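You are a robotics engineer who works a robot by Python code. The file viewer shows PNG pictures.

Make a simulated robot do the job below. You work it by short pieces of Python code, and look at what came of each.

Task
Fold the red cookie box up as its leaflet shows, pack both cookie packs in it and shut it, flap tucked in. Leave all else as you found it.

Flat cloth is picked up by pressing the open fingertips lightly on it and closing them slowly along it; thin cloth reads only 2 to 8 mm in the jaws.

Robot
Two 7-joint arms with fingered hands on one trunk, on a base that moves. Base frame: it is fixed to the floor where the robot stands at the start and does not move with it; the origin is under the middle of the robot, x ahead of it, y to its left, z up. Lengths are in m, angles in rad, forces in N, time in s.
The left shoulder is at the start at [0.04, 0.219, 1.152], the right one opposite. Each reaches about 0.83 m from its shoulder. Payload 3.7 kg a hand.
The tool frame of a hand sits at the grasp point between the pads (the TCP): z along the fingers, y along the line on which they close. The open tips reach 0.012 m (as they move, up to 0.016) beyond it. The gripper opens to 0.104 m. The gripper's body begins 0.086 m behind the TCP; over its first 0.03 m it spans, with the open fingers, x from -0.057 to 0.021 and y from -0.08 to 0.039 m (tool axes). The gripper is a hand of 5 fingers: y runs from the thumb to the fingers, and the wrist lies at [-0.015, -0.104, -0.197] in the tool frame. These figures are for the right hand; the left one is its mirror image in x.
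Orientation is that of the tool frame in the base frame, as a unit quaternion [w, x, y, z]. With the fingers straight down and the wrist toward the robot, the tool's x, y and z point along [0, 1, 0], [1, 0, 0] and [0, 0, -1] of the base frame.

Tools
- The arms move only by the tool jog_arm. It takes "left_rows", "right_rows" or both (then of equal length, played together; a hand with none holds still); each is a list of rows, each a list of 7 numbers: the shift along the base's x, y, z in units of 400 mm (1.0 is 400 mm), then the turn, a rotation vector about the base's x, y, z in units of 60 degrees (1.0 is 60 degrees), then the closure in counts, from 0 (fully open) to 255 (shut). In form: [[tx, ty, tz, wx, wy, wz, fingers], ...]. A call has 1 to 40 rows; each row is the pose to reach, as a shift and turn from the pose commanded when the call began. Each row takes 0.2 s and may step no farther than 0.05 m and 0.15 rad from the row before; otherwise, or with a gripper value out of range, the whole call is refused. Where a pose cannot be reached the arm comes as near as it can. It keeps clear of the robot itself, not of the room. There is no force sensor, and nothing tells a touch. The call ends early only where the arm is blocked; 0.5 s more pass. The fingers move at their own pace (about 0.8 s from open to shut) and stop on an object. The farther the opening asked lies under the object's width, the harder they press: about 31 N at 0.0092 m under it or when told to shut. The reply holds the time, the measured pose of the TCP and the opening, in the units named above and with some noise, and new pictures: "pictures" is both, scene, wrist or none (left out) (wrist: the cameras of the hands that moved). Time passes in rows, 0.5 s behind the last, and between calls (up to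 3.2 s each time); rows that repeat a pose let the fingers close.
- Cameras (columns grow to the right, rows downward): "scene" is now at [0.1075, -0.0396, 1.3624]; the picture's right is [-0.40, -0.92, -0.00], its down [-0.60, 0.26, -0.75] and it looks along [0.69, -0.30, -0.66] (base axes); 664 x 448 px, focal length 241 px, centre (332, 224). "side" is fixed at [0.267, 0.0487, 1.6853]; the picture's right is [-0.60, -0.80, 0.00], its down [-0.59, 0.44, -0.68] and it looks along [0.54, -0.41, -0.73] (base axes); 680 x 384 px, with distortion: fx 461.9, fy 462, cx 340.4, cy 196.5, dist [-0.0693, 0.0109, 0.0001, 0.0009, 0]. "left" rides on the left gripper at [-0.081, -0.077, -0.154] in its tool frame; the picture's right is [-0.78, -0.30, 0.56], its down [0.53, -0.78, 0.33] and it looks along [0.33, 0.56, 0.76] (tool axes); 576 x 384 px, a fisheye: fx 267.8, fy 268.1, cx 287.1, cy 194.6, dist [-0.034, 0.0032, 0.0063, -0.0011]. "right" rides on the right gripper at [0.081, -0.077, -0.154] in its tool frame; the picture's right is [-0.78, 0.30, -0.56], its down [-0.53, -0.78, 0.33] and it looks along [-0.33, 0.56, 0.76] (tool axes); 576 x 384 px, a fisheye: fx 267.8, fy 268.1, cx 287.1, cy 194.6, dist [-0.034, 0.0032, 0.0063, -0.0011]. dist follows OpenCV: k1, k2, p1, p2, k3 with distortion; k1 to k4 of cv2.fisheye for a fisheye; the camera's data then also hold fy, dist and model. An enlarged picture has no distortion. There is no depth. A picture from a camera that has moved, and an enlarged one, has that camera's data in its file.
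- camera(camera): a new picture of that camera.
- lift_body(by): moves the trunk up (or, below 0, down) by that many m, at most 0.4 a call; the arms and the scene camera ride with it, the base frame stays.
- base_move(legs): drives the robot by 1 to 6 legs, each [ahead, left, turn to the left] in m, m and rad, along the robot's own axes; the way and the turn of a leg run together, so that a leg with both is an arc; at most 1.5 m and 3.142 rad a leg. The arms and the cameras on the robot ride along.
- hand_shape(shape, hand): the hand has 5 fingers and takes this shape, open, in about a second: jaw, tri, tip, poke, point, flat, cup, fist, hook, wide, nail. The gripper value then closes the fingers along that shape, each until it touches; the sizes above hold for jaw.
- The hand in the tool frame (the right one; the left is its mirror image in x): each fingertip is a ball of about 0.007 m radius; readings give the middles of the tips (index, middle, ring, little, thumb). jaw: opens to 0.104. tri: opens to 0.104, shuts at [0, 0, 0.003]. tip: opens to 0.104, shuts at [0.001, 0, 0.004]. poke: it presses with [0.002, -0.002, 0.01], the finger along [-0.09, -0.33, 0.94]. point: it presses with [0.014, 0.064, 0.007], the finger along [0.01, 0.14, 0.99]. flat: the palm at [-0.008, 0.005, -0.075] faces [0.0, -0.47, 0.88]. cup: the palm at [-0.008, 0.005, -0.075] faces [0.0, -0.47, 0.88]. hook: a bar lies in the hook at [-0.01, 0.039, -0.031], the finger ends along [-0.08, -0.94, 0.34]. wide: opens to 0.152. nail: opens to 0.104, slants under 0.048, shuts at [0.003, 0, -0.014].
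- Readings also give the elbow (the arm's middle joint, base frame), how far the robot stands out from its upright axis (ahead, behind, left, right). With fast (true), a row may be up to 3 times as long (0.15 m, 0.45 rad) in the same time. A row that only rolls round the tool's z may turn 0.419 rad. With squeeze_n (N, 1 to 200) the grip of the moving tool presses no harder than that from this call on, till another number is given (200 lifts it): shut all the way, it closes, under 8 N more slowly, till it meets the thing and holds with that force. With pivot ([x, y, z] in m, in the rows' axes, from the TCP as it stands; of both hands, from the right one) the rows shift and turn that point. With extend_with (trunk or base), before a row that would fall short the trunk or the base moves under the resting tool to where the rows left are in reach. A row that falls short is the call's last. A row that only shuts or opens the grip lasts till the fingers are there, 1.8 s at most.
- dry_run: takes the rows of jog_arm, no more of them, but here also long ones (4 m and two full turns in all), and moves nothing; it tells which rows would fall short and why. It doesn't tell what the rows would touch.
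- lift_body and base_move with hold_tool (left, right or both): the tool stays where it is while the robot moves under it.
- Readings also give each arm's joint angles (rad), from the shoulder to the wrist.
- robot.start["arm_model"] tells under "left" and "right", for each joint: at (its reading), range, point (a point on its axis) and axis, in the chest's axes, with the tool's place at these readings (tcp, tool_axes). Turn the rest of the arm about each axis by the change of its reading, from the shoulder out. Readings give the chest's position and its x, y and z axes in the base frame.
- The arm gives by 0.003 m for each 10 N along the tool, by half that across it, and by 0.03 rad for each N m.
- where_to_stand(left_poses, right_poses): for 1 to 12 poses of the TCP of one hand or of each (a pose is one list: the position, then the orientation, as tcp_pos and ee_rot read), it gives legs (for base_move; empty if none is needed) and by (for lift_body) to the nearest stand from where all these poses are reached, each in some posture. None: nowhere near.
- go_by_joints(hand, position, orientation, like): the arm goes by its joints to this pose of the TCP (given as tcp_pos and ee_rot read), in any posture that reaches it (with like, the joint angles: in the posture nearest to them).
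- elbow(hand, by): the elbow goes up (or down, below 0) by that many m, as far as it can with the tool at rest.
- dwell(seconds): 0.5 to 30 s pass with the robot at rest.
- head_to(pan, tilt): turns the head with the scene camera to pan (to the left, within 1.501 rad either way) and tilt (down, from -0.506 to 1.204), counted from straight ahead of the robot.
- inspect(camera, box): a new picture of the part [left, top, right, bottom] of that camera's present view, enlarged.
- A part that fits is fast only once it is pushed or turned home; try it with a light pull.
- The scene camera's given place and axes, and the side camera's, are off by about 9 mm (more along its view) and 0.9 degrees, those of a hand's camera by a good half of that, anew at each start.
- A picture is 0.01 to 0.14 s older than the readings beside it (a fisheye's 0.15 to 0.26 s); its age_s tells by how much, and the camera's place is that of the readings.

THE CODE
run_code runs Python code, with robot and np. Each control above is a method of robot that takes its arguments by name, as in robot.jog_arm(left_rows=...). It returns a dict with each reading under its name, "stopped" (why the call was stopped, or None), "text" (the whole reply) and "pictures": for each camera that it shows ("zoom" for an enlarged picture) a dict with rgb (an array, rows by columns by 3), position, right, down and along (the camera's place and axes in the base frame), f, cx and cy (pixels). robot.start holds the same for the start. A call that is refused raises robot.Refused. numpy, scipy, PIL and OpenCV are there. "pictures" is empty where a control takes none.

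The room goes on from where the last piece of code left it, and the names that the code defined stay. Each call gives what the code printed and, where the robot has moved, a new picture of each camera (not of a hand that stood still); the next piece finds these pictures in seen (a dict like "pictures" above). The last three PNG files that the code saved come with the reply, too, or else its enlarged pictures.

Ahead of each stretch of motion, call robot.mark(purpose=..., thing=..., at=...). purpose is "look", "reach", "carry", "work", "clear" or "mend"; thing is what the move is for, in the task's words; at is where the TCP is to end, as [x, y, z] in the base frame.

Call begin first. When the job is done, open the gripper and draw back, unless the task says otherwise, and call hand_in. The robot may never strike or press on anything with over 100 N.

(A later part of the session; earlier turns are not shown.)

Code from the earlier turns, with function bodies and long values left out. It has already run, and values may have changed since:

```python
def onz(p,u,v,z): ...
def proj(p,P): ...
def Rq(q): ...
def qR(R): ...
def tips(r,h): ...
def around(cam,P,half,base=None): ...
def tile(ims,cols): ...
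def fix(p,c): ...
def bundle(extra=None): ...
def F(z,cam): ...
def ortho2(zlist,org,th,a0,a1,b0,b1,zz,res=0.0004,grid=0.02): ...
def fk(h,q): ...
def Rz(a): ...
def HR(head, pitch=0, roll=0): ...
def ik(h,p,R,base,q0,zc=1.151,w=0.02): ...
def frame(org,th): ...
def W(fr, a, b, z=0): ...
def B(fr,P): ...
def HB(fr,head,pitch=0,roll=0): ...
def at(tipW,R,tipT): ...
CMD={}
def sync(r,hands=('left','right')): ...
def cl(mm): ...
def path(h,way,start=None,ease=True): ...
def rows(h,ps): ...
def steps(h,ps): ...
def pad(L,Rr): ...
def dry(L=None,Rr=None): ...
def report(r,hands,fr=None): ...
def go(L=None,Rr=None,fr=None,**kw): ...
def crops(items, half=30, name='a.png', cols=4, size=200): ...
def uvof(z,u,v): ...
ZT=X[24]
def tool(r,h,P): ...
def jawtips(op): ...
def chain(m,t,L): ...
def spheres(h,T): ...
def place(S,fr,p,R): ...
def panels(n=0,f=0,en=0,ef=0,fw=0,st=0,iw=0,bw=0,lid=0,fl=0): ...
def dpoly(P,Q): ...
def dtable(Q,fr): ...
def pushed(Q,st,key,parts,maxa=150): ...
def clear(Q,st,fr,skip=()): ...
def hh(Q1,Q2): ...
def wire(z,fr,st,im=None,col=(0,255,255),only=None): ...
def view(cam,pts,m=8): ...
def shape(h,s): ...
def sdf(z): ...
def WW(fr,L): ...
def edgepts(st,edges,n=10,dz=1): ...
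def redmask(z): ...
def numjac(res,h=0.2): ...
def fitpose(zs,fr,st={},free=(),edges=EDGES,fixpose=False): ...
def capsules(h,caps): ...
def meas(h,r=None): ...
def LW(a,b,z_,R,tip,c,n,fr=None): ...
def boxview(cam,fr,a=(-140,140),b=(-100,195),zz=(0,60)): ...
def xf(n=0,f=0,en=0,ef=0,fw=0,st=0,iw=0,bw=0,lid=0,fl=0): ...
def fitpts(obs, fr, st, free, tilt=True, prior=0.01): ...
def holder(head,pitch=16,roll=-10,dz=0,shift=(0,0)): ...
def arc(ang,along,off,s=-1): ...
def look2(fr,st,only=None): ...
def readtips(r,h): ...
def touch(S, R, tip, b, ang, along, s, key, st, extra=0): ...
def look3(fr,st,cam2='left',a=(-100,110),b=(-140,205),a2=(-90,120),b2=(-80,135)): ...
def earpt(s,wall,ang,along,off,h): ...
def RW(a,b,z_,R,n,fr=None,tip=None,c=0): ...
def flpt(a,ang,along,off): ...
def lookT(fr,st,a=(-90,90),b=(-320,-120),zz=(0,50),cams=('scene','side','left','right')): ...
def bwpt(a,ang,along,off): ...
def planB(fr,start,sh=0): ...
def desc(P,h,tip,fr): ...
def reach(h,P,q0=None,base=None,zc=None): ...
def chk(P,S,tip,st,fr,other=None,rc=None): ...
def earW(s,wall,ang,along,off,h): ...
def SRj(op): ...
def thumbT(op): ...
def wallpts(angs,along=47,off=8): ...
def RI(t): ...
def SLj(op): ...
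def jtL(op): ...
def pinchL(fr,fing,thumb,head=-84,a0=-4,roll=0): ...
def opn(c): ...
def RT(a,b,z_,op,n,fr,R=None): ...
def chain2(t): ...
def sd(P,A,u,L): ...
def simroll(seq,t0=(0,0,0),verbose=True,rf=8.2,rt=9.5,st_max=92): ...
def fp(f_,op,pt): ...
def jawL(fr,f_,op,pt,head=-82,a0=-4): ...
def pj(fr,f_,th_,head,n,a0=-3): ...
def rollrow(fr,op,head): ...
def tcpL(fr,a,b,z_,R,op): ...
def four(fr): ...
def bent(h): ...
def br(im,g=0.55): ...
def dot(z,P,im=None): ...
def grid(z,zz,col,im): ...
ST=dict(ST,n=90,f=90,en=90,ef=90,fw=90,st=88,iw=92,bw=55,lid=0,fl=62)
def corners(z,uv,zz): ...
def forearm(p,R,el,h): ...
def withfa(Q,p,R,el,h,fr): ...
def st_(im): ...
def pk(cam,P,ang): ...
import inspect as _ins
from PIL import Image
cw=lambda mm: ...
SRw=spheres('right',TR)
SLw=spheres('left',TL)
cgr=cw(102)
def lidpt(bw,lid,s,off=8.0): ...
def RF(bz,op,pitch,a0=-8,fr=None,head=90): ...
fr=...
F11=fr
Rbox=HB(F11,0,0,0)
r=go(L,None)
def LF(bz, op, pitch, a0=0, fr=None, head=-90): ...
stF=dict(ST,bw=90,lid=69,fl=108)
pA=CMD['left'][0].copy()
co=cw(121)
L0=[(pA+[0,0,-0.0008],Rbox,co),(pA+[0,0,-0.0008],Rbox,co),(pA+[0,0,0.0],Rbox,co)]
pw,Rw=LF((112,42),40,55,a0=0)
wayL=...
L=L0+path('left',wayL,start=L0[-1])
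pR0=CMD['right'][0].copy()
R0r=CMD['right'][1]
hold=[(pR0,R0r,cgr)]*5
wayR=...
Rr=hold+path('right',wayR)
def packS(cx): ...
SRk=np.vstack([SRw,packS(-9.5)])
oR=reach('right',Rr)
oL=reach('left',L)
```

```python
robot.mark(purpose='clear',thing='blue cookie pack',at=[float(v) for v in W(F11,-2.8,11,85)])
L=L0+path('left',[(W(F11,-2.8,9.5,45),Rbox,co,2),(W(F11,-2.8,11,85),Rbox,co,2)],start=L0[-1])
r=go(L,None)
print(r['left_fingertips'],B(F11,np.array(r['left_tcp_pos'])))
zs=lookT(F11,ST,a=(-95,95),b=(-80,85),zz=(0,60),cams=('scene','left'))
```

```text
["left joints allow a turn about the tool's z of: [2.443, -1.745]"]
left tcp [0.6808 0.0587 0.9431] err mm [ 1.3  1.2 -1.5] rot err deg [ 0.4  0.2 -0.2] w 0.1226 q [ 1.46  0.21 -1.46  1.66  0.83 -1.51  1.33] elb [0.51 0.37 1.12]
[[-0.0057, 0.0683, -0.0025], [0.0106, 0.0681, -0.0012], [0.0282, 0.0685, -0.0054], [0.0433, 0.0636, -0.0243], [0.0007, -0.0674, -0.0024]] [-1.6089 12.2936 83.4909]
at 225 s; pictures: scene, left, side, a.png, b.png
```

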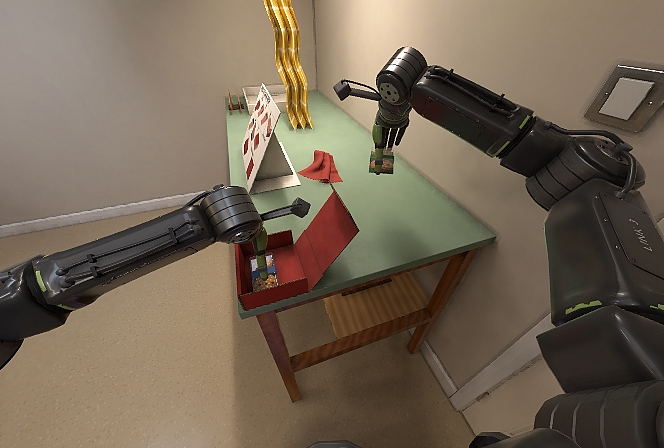

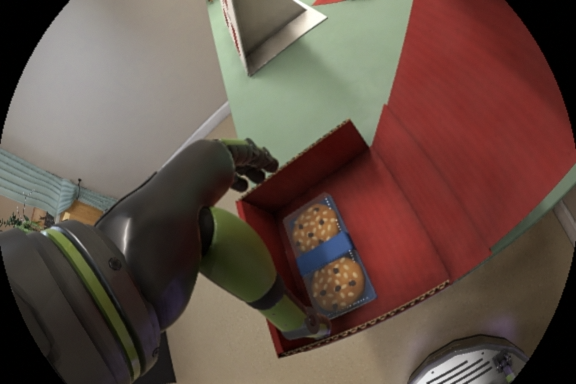

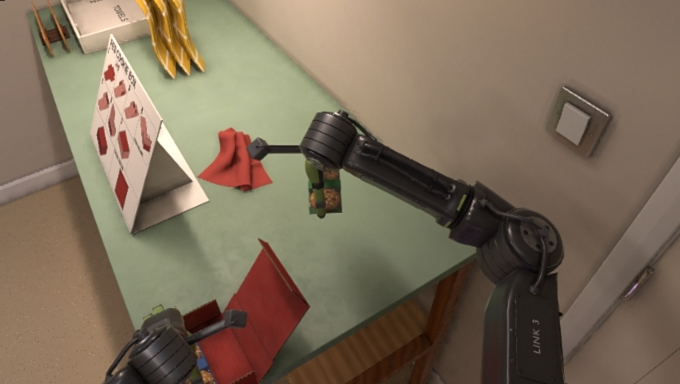

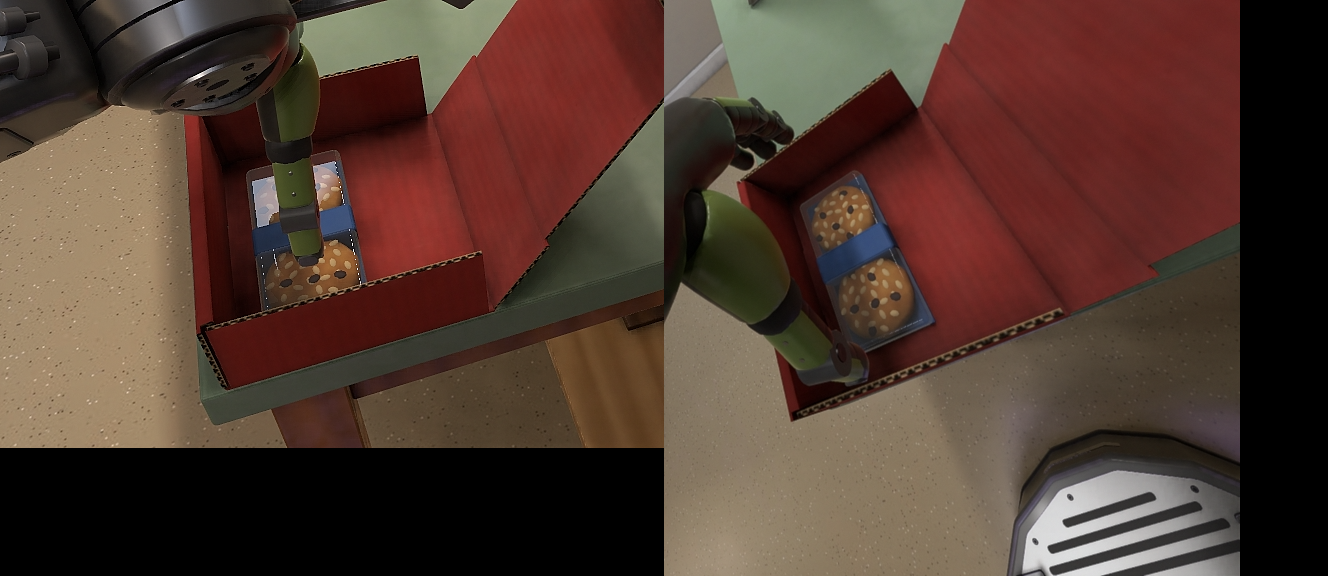

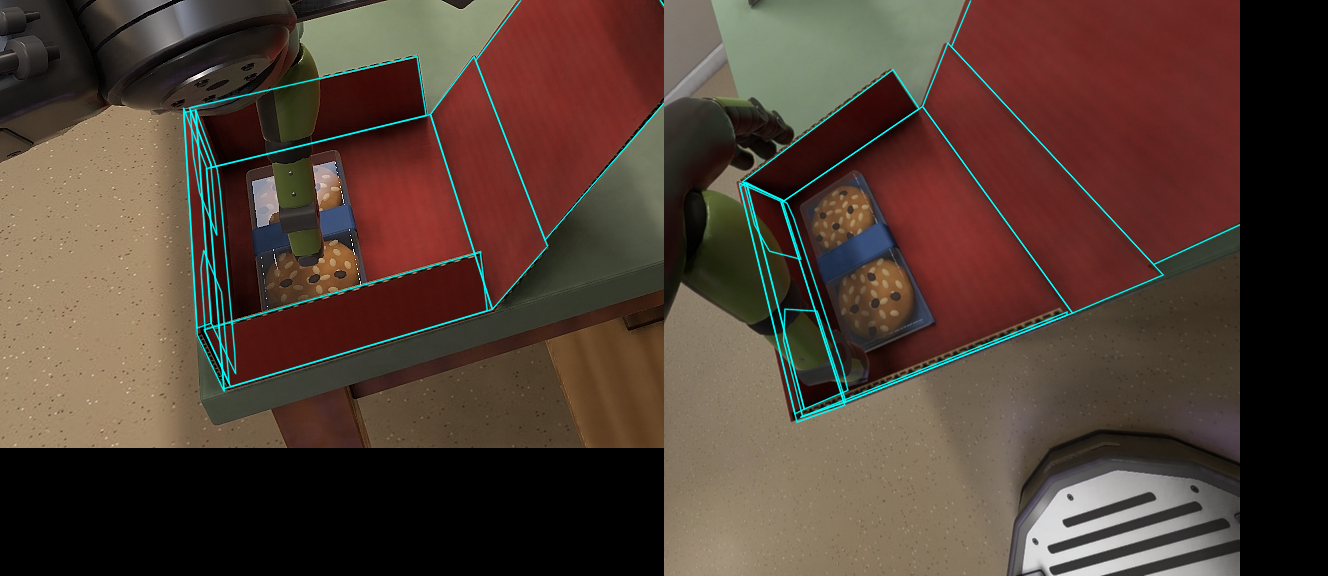

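```python
zl=zs['left']
for uv in [(270,322),(199,174),(201,353)]:
    print(B(F11,onz(zl,uv,ZT+0.003)) if True else 0)
wayL=[(W(F11,-5,65,108),HB(F11,-32,15,0),cw(85),6),(W(F11,-8,122,78),HB(F11,-66,38,0),cw(50),6),(pw,Rw,cw(40),5)]
L=path('left',wayL)
Rr=path('right',[(W(F11,60,-255,240),HB(F11,-22),cgr,3),(W(F11,25,-150,250),HB(F11,-10),cgr,4),(W(F11,0,-55,205),HB(F11,-2),cgr,4),(W(F11,-2.8,-35,135),Rbox,cgr,3),(W(F11,-2.8,-33,84),Rbox,cgr,3)])
print(len(L),len(Rr),steps('left',L),steps('right',Rr))
oR=reach('right',Rr); oL=reach('left',L)
for i,((p,R,c),(p2,R2,c2)) in enumerate(zip(L,Rr)):
    op=152*(1-c/255)
    SL_=SLw if op>104 else SLj(op)
    Q1=withfa(place(SL_,F11,p,R),p,R,oL[i][2],'left',F11); Q2=withfa(place(SRk,F11,p2,R2),p2,R2,oR[i][2],'right',F11)
    print(i,B(F11,p).round(0),clear(Q1,ST,F11),'|',B(F11,p2).round(0),clear(Q2,ST,F11),hh(Q1,Q2),round(oL[i][0],1),round(oR[i][0],1))
```

```text
Traceback (most recent call last):
  File "code168", line 4, in <module>
    print(B(F11,onz(zl,uv,ZT+0.003)) if True else 0)
                ~~~^^^^^^^^^^^^^^^^
TypeError: onz() missing 1 required positional argument: 'z'
at 225 s; pictures: none, as the robot has not moved
```

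```python
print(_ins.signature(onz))
for uv in [(270,322),(199,174),(201,353)]:
    print(B(F11,onz(zl,uv[0],uv[1],ZT+0.003)))
wayL=[(W(F11,-5,65,108),HB(F11,-32,15,0),cw(85),6),(W(F11,-8,122,78),HB(F11,-66,38,0),cw(50),6),(pw,Rw,cw(40),5)]
L=path('left',wayL)
Rr=path('right',[(W(F11,60,-255,240),HB(F11,-22),cgr,3),(W(F11,25,-150,250),HB(F11,-10),cgr,4),(W(F11,0,-55,205),HB(F11,-2),cgr,4),(W(F11,-2.8,-35,135),Rbox,cgr,3),(W(F11,-2.8,-33,84),Rbox,cgr,3)])
print(len(L),len(Rr),steps('left',L),steps('right',Rr))
oR=reach('right',Rr); oL=reach('left',L)
for i,((p,R,c),(p2,R2,c2)) in enumerate(zip(L,Rr)):
    op=152*(1-c/255)
    SL_=SLw if op>104 else SLj(op)
    Q1=withfa(place(SL_,F11,p,R),p,R,oL[i][2],'left',F11); Q2=withfa(place(SRk,F11,p2,R2),p2,R2,oR[i][2],'right',F11)
    print(i,B(F11,p).round(0),clear(Q1,ST,F11),'|',B(F11,p2).round(0),clear(Q2,ST,F11),hh(Q1,Q2),round(oL[i][0],1),round(oR[i][0],1))
```

```text
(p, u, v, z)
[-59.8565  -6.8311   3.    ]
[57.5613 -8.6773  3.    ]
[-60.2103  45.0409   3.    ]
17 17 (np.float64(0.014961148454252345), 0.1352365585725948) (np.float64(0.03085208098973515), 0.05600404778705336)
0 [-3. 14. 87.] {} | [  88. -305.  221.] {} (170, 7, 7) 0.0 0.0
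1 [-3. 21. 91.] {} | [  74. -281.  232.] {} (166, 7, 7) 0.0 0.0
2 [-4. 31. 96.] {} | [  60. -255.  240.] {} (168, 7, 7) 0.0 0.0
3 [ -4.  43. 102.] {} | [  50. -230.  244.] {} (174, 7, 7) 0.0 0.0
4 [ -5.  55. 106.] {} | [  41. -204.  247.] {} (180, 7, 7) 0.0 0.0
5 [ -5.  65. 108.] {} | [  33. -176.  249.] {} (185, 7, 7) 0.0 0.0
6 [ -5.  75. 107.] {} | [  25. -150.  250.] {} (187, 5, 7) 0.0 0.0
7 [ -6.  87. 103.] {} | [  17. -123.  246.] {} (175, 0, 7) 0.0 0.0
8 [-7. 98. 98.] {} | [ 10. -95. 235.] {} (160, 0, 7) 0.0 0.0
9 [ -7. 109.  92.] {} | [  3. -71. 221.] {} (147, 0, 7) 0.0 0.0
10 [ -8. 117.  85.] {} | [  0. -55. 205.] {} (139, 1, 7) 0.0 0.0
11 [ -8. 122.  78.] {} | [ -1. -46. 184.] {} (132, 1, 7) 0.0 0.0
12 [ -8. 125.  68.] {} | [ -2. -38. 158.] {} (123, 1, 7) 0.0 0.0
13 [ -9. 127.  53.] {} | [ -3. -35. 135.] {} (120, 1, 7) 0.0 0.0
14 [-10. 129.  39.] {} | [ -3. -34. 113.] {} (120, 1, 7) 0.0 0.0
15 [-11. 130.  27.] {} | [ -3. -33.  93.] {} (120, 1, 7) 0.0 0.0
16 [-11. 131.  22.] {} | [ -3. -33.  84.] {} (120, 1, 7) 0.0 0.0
at 225 s; pictures: none, as the robot has not moved
```

```python
robot.mark(purpose='carry',thing='green cookie pack',at=[float(v) for v in W(F11,-2.8,-33,12)])
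r=go(L,Rr)
print(r['right_fingertips'],B(F11,np.array(r['right_tcp_pos'])))
print(r['left_fingertips'],B(F11,tips(r,'left')).round(1))
zs=lookT(F11,ST,a=(-95,95),b=(-100,85),zz=(0,90),cams=('scene','right'))
```

```text
["left joints allow a turn about the tool's z of: [0.524, -1.396]", "right joints allow a turn about the tool's z of: [2.094, -3.665]"]
left tcp [0.6821 0.1783 0.8808] err mm [ 1.2  0.6 -1.1] rot err deg [ 0.  -0.2 -0.4] w 0.0408 q [ 0.86  0.45 -0.83  0.85  2.49 -1.44 -1.75] elb [0.43 0.45 0.97]
right tcp [0.6759 0.0117 0.9422] err mm [-0.1 -1.9 -1.4] rot err deg [ 0.3 -0.2 -0.1] w 0.1156 q [ 1.5   0.59 -1.53  1.91  0.88 -1.48  1.43] elb [ 0.48 -0.28  1.14]
[[0.0067, 0.0638, 0.0001], [-0.0102, 0.0636, 0.0], [-0.0264, 0.0627, -0.0004], [-0.0433, 0.0567, -0.0187], [0.0003, -0.0661, -0.0025]] [ -2.7541 -34.9472  82.5909]
[[-0.0062, 0.0273, 0.0039], [0.0111, 0.0278, 0.0042], [0.0273, 0.0283, -0.0006], [0.0438, 0.0306, -0.012], [0.0, -0.029, 0.0038]] [[-16.2 112.8  41.3]
 [  1.1 112.2  41.6]
 [ 17.3 115.7  44.8]
 [ 33.8 123.6  53.3]
 [ -9.6 145.2  -4.7]]
at 229 s; pictures: scene, right, left, side, a.png, b.png
```

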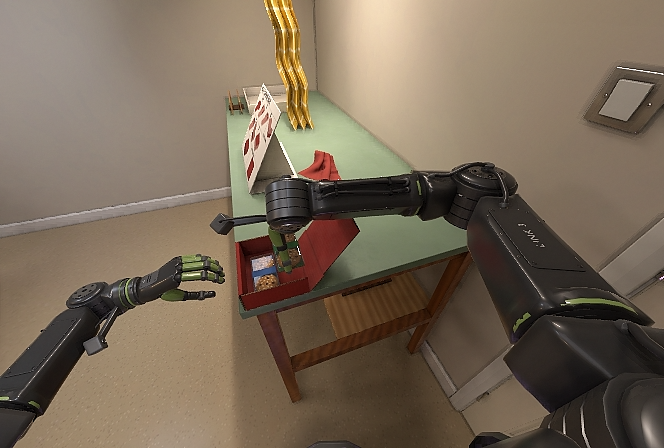

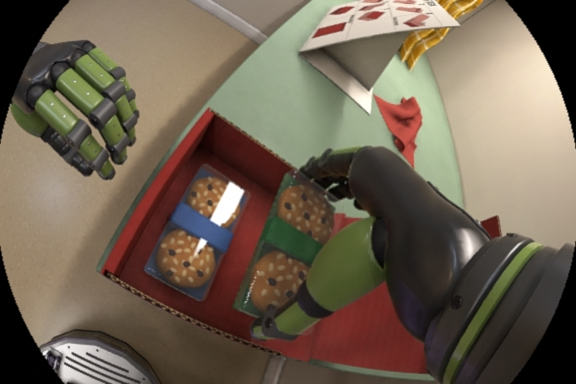

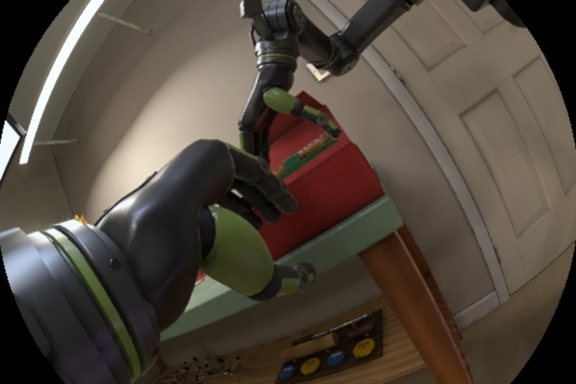

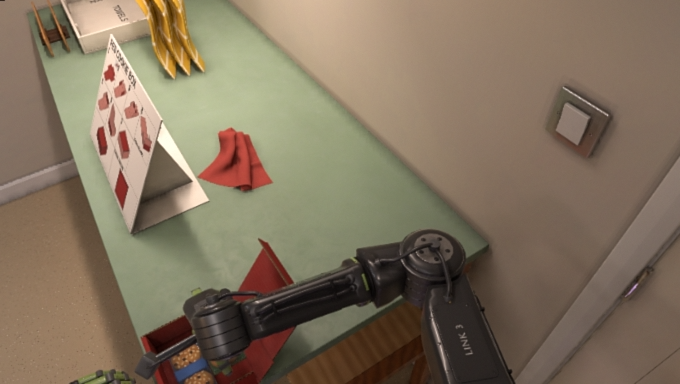

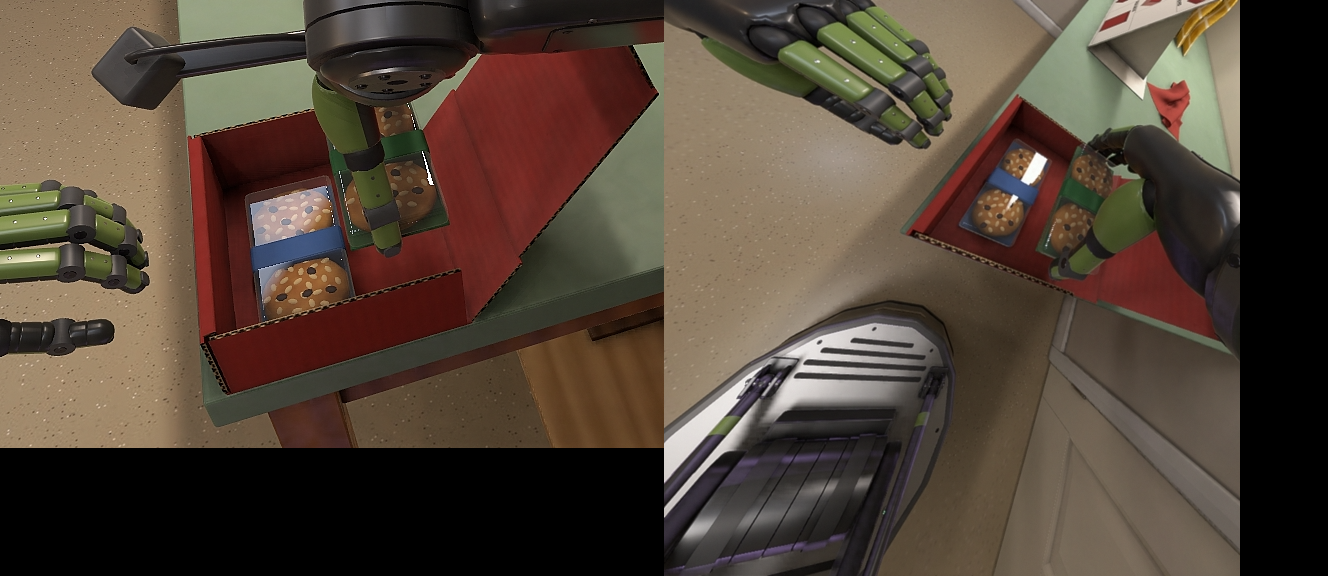

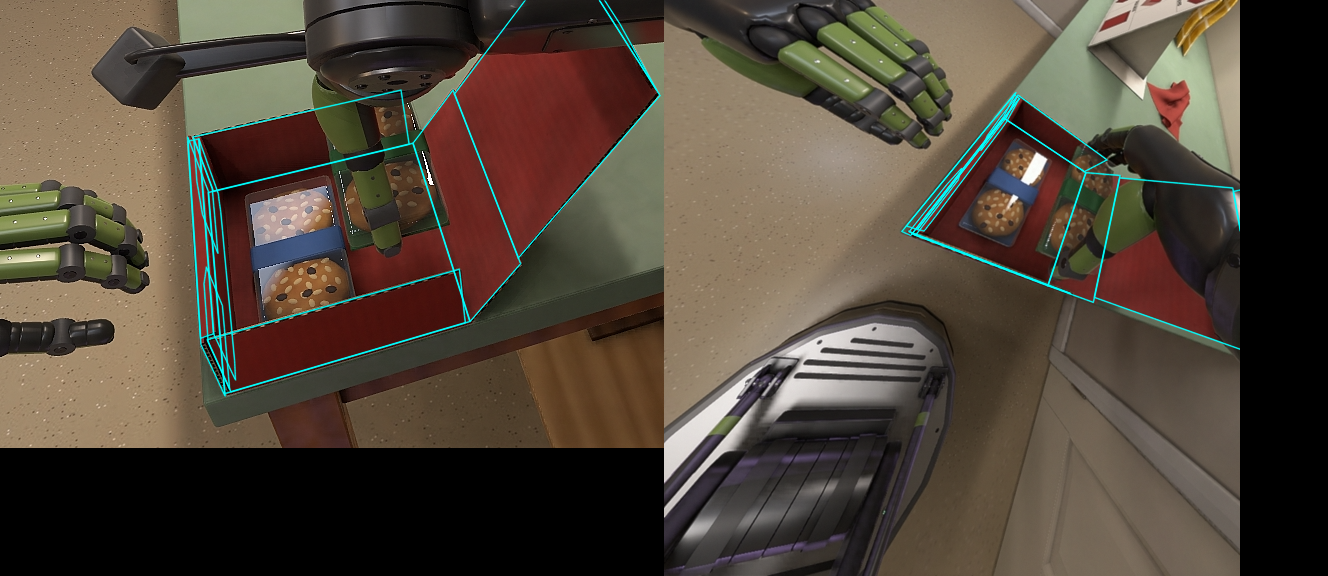

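```python
p=np.array(r['right_tcp_pos']); R=Rq(r['right_ee_rot'])
C=np.array([p+R@np.array([-0.0085+sx*0.0285,sy*0.0585-0.001,0.008]) for sx,sy in ((1,1),(1,-1),(-1,-1),(-1,1))])
Bl=np.array([W(F11,-1+sa*58.5,20.5+sb*28.5,2.5) for sa,sb in ((1,1),(1,-1),(-1,-1),(-1,1))])
ims=[];zz_={}
import cv2
for cam in ('right','scene'):
    z=view(cam,np.vstack([C,Bl]),m=6); zz_[cam]=z
    im=br(z['rgb'],1.3).copy() if False else z['rgb'].copy()
    for P,col in ((C,(255,255,0)),(Bl,(0,255,255))):
        uv=np.array([proj(z,x) for x in P]).reshape(-1,2)
        cv2.polylines(im,[np.int32(np.round(uv))],True,col,1)
    ims.append(im)
Image.fromarray(tile(ims) if False else np.hstack([cv2.copyMakeBorder(i,0,576-i.shape[0],0,0,0) for i in ims])).save('a.png')
```

```text
at 229 s; pictures: a.png
```

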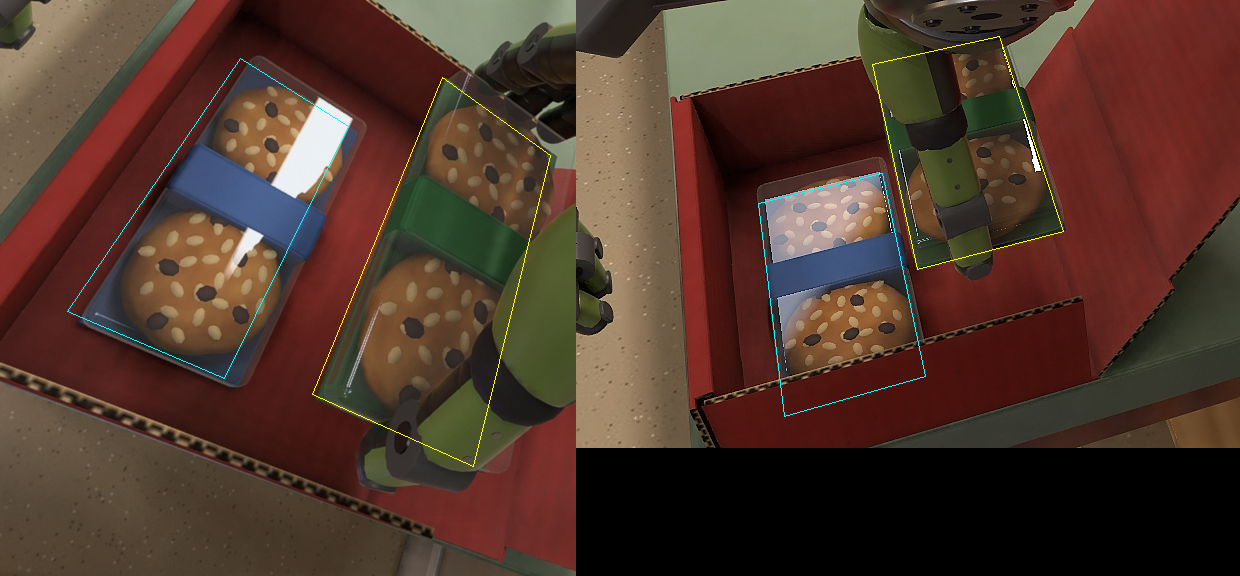

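```python
pB_=W(F11,-2.8,-33,12)
robot.mark(purpose='carry',thing='green cookie pack',at=[float(v) for v in pB_])
Rr=path('right',[(W(F11,-2.8,-33,55),Rbox,cgr,2),(pB_,Rbox,cgr,4)])
r=go(None,Rr)
print(r['right_fingertips'],B(F11,np.array(r['right_tcp_pos'])))
zs=lookT(F11,ST,a=(-95,95),b=(-100,85),zz=(0,60),cams=('scene','right'))
```

```text
["right joints allow a turn about the tool's z of: [2.094, -3.665]"]
right tcp [0.6757 0.0125 0.8728] err mm [-0.3 -1.1  1.2] rot err deg [ 0.3 -0.2 -0.1] w 0.1154 q [ 1.37  0.57 -1.59  1.88  0.72 -1.4   1.48] elb [ 0.47 -0.27  1.09]
[[0.0067, 0.0638, 0.0001], [-0.0102, 0.0636, 0.0], [-0.0264, 0.0627, -0.0004], [-0.0433, 0.0567, -0.0187], [0.0003, -0.0661, -0.0025]] [ -3.0171 -34.1657  13.1909]
at 231 s; pictures: scene, right, side, a.png, b.png
```

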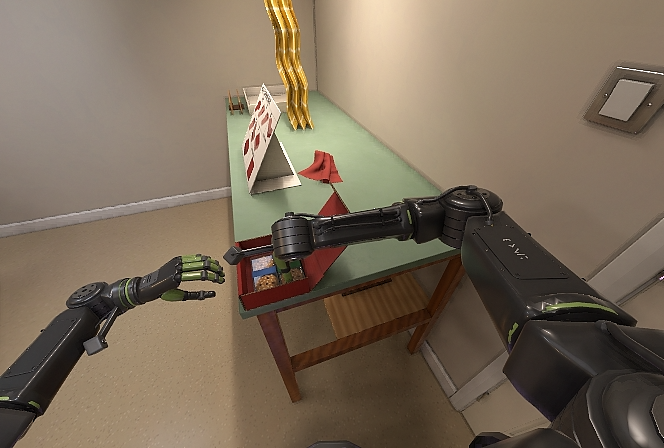

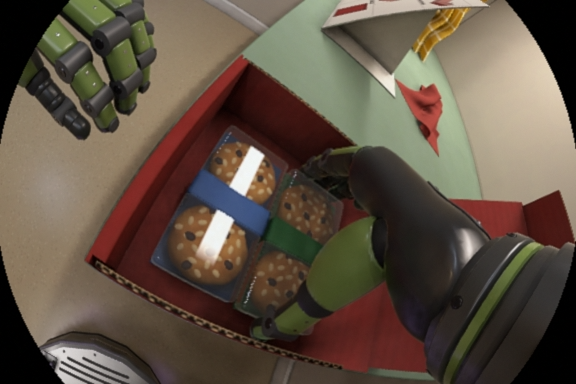

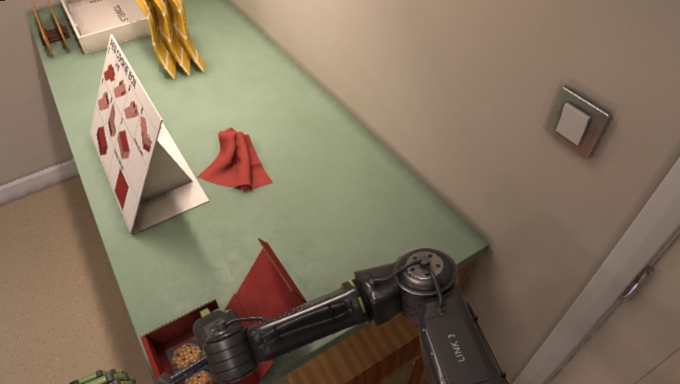

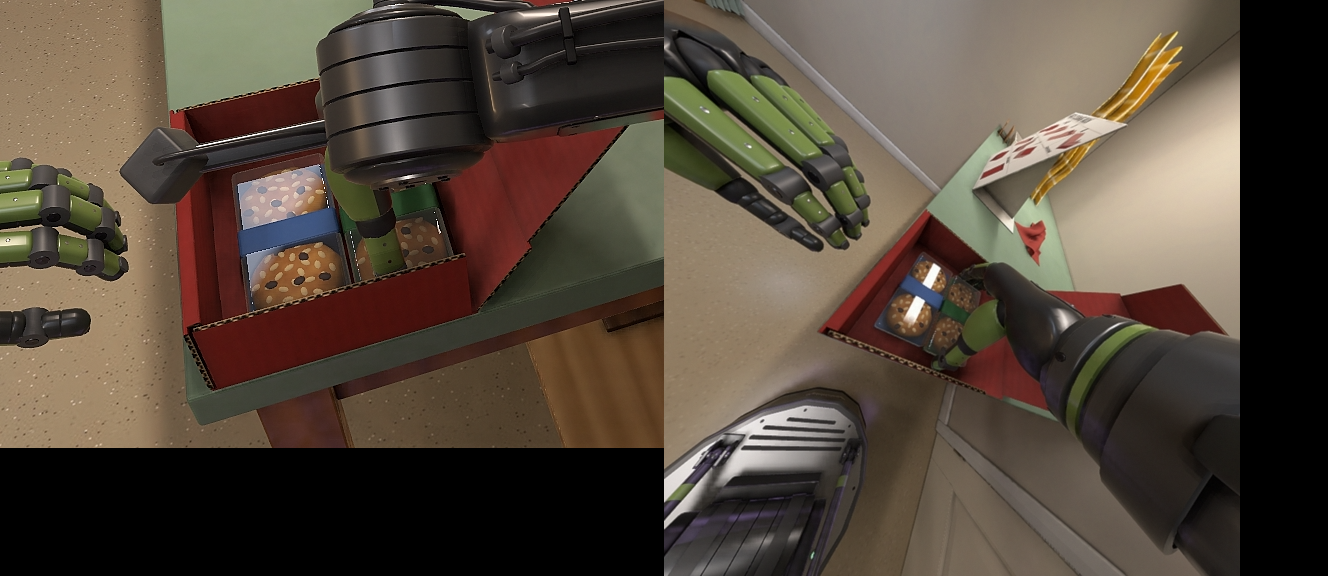

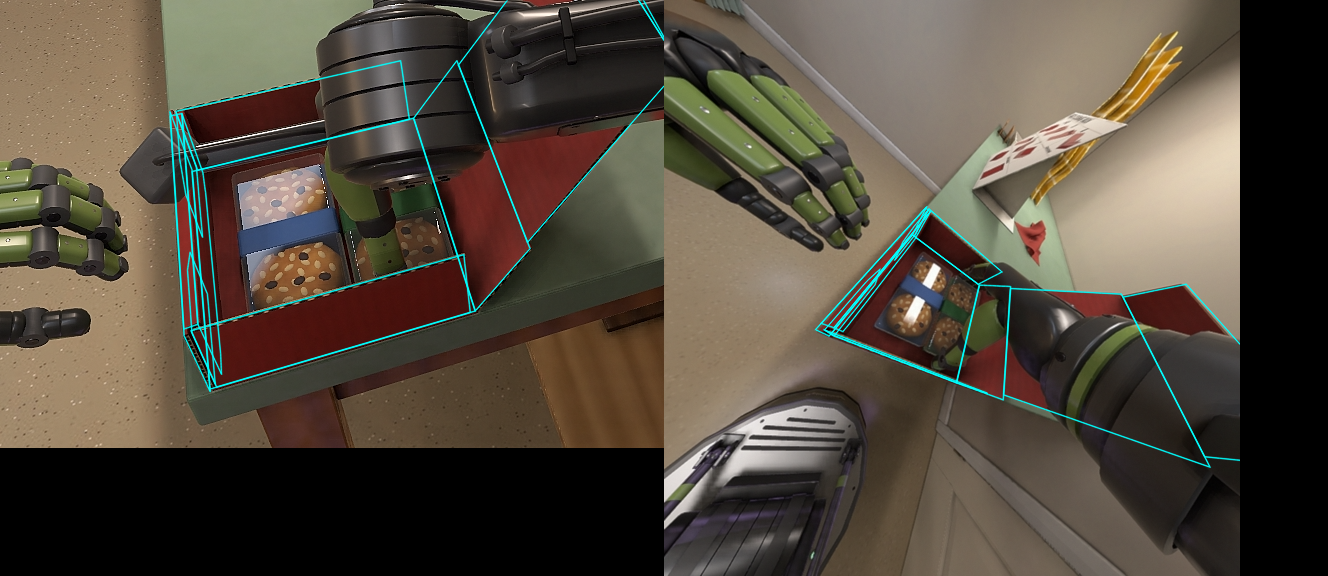

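```python
pB_=CMD['right'][0].copy()
robot.mark(purpose='clear',thing='green cookie pack',at=[float(v) for v in W(F11,-2.8,-33,110)])
co=cw(121)
d_=np.array([0,0,-0.0022])
R0_=[(pB_+d_,Rbox,cgr),(pB_+d_,Rbox,co),(pB_+d_,Rbox,co),(pB_+d_*0.7,Rbox,co)]
Rr=R0_+path('right',[(W(F11,-2.8,-33,45),Rbox,co,2),(W(F11,-2.8,-33,105),Rbox,co,3)],start=R0_[-1])
r=go(None,Rr)
print(r['right_fingertips'],B(F11,np.array(r['right_tcp_pos'])))
zs=lookT(F11,ST,a=(-95,95),b=(-100,85),zz=(0,60),cams=('scene','right'))
```

```text
["right joints allow a turn about the tool's z of: [2.094, -3.665]"]
right tcp [0.6752 0.013  0.9665] err mm [-0.8 -0.6  1.9] rot err deg [ 0.3 -0.2 -0.1] w 0.1234 q [ 1.56  0.58 -1.51  1.91  0.94 -1.51  1.41] elb [ 0.48 -0.27  1.15]
[[0.0055, 0.0668, -0.003], [-0.0103, 0.068, -0.0013], [-0.027, 0.0688, -0.0042], [-0.0433, 0.0653, -0.0252], [0.001, -0.0677, -0.0042]] [ -3.5553 -33.707  106.8909]
at 233 s; pictures: scene, right, side, a.png, b.png
```

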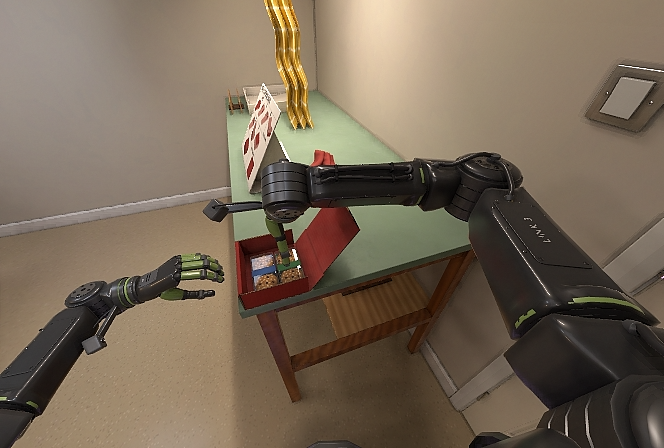

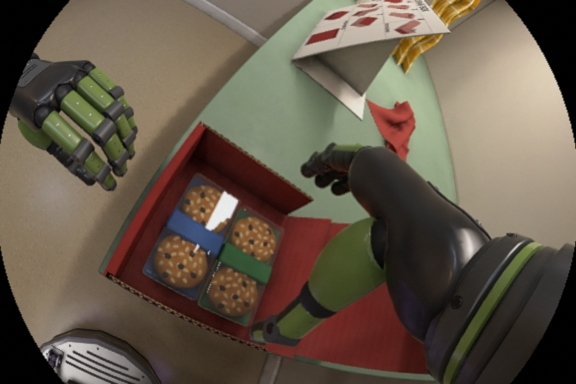

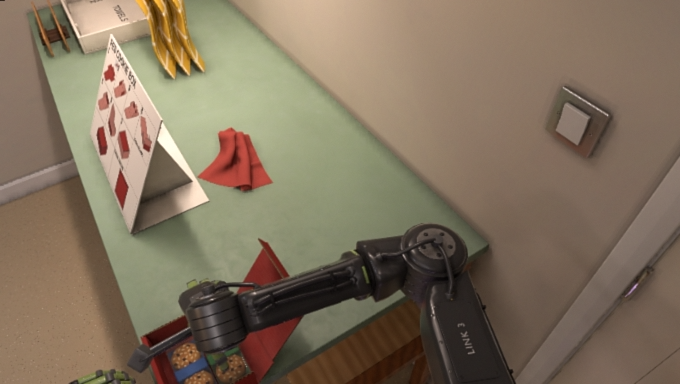

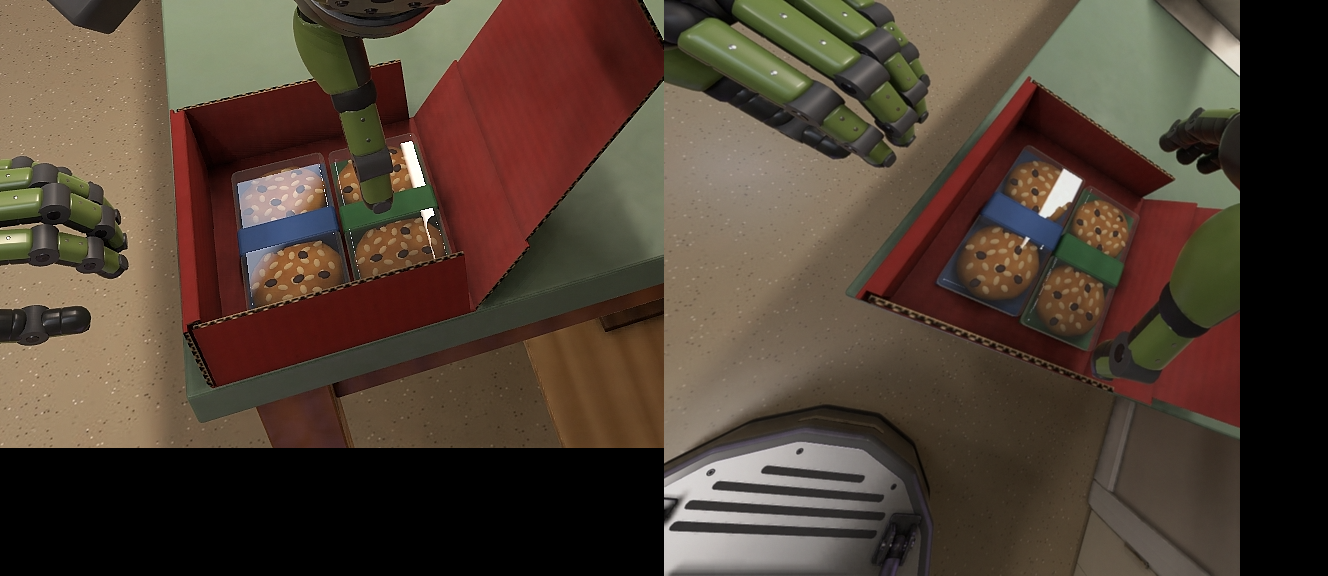

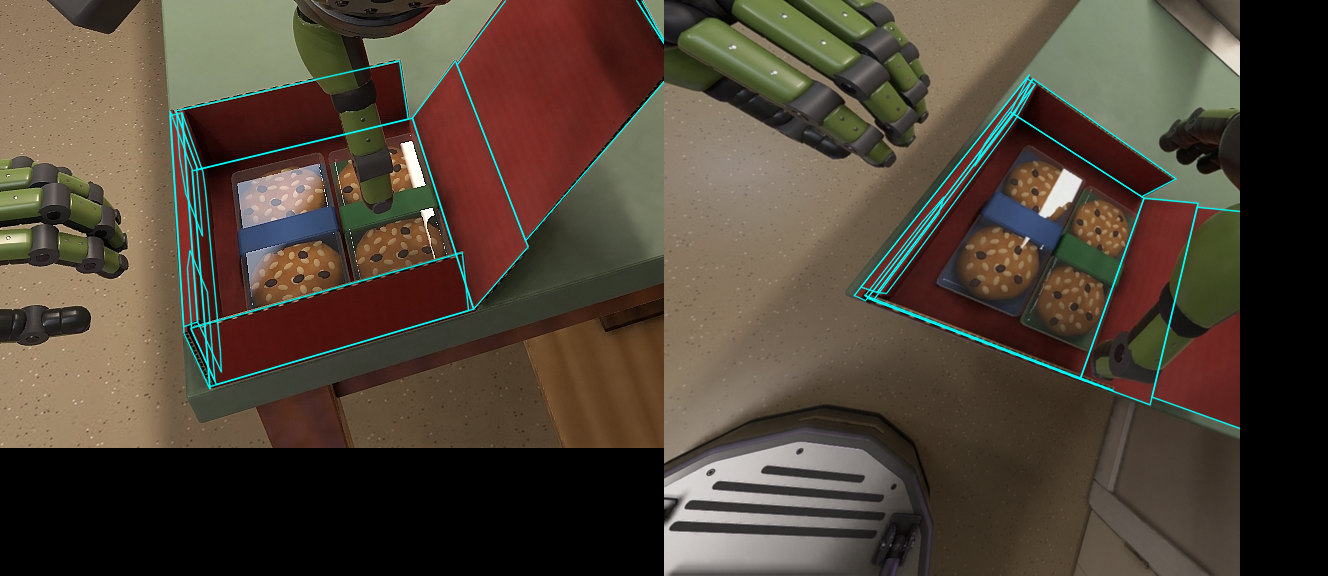

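```python
def RF(bz,op,pitch,a0=0,fr=None,head=90):
    # right middle fingertip at (a0,b,z)
    fr=fr or F11
    R=HB(fr,head,pitch,0); tip=np.array(jawtips(op)[1])/1000.
    return W(fr,a0,bz[0],bz[1])-R@tip,R
A0R=3
pA0,RA0=RF((-186,101),45,68,a0=A0R)
wayR=[(W(F11,-5,-60,190),HB(F11,12,5),cw(90),4),(W(F11,-8,-150,245),HB(F11,38,20),cw(60),5),(W(F11,-8,-245,190),HB(F11,66,42),cw(45),6),(W(F11,-8,-235,100),HB(F11,85,62),cw(45),5),(pA0,RA0,cw(45),3)]
Rr=path('right',wayR)
pS,RS=LF((84,32),40,55,a0=4)
Ls=path('left',[(pS,RS,cw(40),5)])
L=[CMD['left']]*(len(Rr)-len(Ls))+Ls
print(len(Rr),steps('right',Rr),B(F11,pA0))
oR=reach('right',Rr)
for i,(p2,R2,c2) in enumerate(Rr):
    op=152*(1-c2/255)
    Q2=withfa(place(SRw if op>104 else SRj(op),F11,p2,R2),p2,R2,oR[i][2],'right',F11)
    print(i,B(F11,p2).round(0),clear(Q2,ST,F11),round(oR[i][0],1),oR[i][1].round(2),oR[i][2].round(2))
print(clear(place(SLj(40),F11,pS,RS),ST,F11))
d=dry(L,Rr)
sched=[(52.3,0,92,45,68),(70,10,90,50,62),(85,19,86,62,56),(90,30,83,72,52),(90,45,81,80,46),(90,62,80,82,36),(90,68,80,82,32),(90,73,80,82,28),(90,90,80,81,14)]
for bw,lid,s,op,pit in sched:
    f=lidpt(bw,lid,s,8.2); p,R=RF(f,op,pit,a0=A0R); Q=place(SRj(op),F11,p,R)
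    T=B(F11,p+(R@np.array(jawtips(op)).T/1000).T)
    print(bw,lid,f.round(1),'thumb',T[4].round(1),clear(Q,dict(ST,bw=bw,lid=lid),F11),clear(Q[Q[:,4]==4],dict(ST,bw=bw,lid=lid),F11))
```

```text
23 (np.float64(0.029611159402364317), 0.11500100770162204) [  -8.     -200.9451   75.2214]
0 [ -3. -35. 116.] {} 0.0 [ 1.57  0.58 -1.5   1.9   0.95 -1.5   1.37] [ 0.47 -0.27  1.15]
1 [ -4. -42. 140.] {} 0.0 [ 1.61  0.62 -1.47  1.92  0.99 -1.49  1.31] [ 0.47 -0.28  1.16]
2 [ -4. -50. 168.] {} 0.0 [ 1.65  0.67 -1.44  1.95  1.04 -1.46  1.21] [ 0.46 -0.3   1.17]
3 [ -5. -60. 190.] {} 0.0 [ 1.67  0.72 -1.41  1.97  1.08 -1.43  1.12] [ 0.45 -0.31  1.18]
4 [ -6. -73. 205.] {} 0.0 [ 1.68  0.79 -1.38  2.    1.11 -1.37  1.02] [ 0.43 -0.33  1.18]
5 [ -6. -91. 220.] {} 0.0 [ 1.68  0.89 -1.34  2.02  1.15 -1.28  0.89] [ 0.41 -0.35  1.18]
6 [  -7. -111.  233.] {} 0.0 [ 1.66  0.99 -1.3   2.04  1.23 -1.16  0.72] [ 0.39 -0.37  1.17]
7 [  -8. -131.  242.] {} 0.0 [ 1.64  1.1  -1.27  2.03  1.33 -1.04  0.53] [ 0.36 -0.39  1.17]
8 [  -8. -150.  245.] {} 0.0 [ 1.6   1.19 -1.24  2.02  1.45 -0.92  0.33] [ 0.33 -0.4   1.16]
9 [  -8. -169.  243.] {} 0.0 [ 1.54  1.27 -1.22  1.99  1.61 -0.81  0.09] [ 0.31 -0.41  1.16]
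10 [  -8. -190.  236.] {} 0.0 [ 1.45  1.33 -1.19  1.93  1.85 -0.73 -0.23] [ 0.29 -0.42  1.15]
11 [  -8. -210.  227.] {} 0.0 [ 1.34  1.38 -1.14  1.86  2.14 -0.7  -0.59] [ 0.28 -0.42  1.14]
12 [  -8. -228.  215.] {} 0.0 [ 1.23  1.4  -1.1   1.76  2.42 -0.74 -0.93] [ 0.27 -0.43  1.14]
13 [  -8. -240.  203.] {} 0.0 [ 1.13  1.39 -1.06  1.67  2.63 -0.82 -1.2 ] [ 0.27 -0.42  1.13]
14 [  -8. -245.  190.] {} 0.0 [ 1.06  1.36 -1.04  1.58  2.77 -0.91 -1.38] [ 0.28 -0.42  1.12]
15 [  -8. -245.  175.] {} 0.0 [ 0.93  1.3  -0.94  1.49  2.84 -1.02 -1.5 ] [ 0.29 -0.42  1.1 ]
16 [  -8. -243.  155.] {} 0.0 [ 0.79  1.2  -0.79  1.37  2.84 -1.15 -1.57] [ 0.3  -0.41  1.07]
17 [  -8. -241.  134.] {} 0.0 [ 0.74  1.09 -0.74  1.24  2.84 -1.3  -1.64] [ 0.32 -0.39  1.04]
18 [  -8. -238.  114.] {} 0.0 [ 0.73  0.99 -0.72  1.1   2.84 -1.43 -1.69] [ 0.33 -0.37  1.02]
19 [  -8. -235.  100.] {} 0.0 [ 0.75  0.91 -0.72  0.98  2.84 -1.54 -1.73] [ 0.35 -0.36  1.01]
20 [  -8. -225.   89.] {} 0.0 [ 0.76  0.84 -0.73  0.89  2.84 -1.61 -1.75] [ 0.36 -0.34  1.  ]
21 [  -8. -209.   79.] {'table': (10, 8)} 0.0 [ 0.76  0.78 -0.73  0.83  2.84 -1.66 -1.77] [ 0.37 -0.33  0.99]
22 [  -8. -201.   75.] {'lid': (12, 1), 'table': (3, 8)} 0.0 [ 0.77  0.75 -0.73  0.81  2.84 -1.67 -1.78] [ 0.38 -0.32  0.99]
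{'en': (9, 0), 'ef': (8, 2), 'fw': (3, 1), 'st': (4, 1), 'iw': (9, 1)}
left rows 23 max step [0.009 0.   ]
right rows 23 max step [0.03  0.115]
every row is in reach
left fingertips at the last pose, as now bent (base frame): [[0.676, 0.132, 0.891], [0.693, 0.13, 0.892], [0.709, 0.132, 0.894], [0.726, 0.139, 0.903], [0.685, 0.164, 0.846]]
right fingertips at the last pose, as now bent (base frame): [[0.653, -0.132, 0.998], [0.669, -0.131, 0.999], [0.686, -0.135, 1.001], [0.7, -0.157, 1.005], [0.654, -0.183, 0.873]]
52.3 0 [-172.   112.1] thumb [  -8.  -196.    57.3] {'lid': (-6, 1), 'fl': (0, 1)} {}
70 10 [-117.9  139.8] thumb [  -8.  -149.8   83.5] {'lid': (0, 1)} {}
85 19 [-67.  141.2] thumb [  -8.  -111.3   78.6] {'lid': (0, 1)} {}
90 30 [-40.6 132. ] thumb [ -8.  -95.3  64.7] {'bw': (13, 4), 'lid': (0, 1)} {'bw': (13, 4), 'lid': (13, 4)}
90 45 [-23.5 119.1] thumb [ -8.  -90.5  52.2] {'bw': (6, 4), 'lid': (-1, 1)} {'bw': (6, 4), 'lid': (7, 4)}
90 62 [ -8.2 100.8] thumb [ -8.  -87.4  45.4] {'bw': (3, 4), 'lid': (-1, 1)} {'bw': (3, 4), 'lid': (8, 4)}
90 68 [-3.9 93.6] thumb [ -8.  -86.7  43.8] {'bw': (3, 4), 'lid': (-1, 1)} {'bw': (3, 4), 'lid': (8, 4)}
90 73 [-0.9 87.2] thumb [ -8.  -87.   43.4] {'bw': (3, 4), 'lid': (-1, 1)} {'bw': (3, 4), 'lid': (9, 4)}
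90 90 [ 5.  64.2] thumb [ -8.  -88.2  42.7] {'bw': (4, 4), 'lid': (-1, 1)} {'bw': (4, 4), 'lid': (9, 4)}
at 233 s; pictures: scene, side
```

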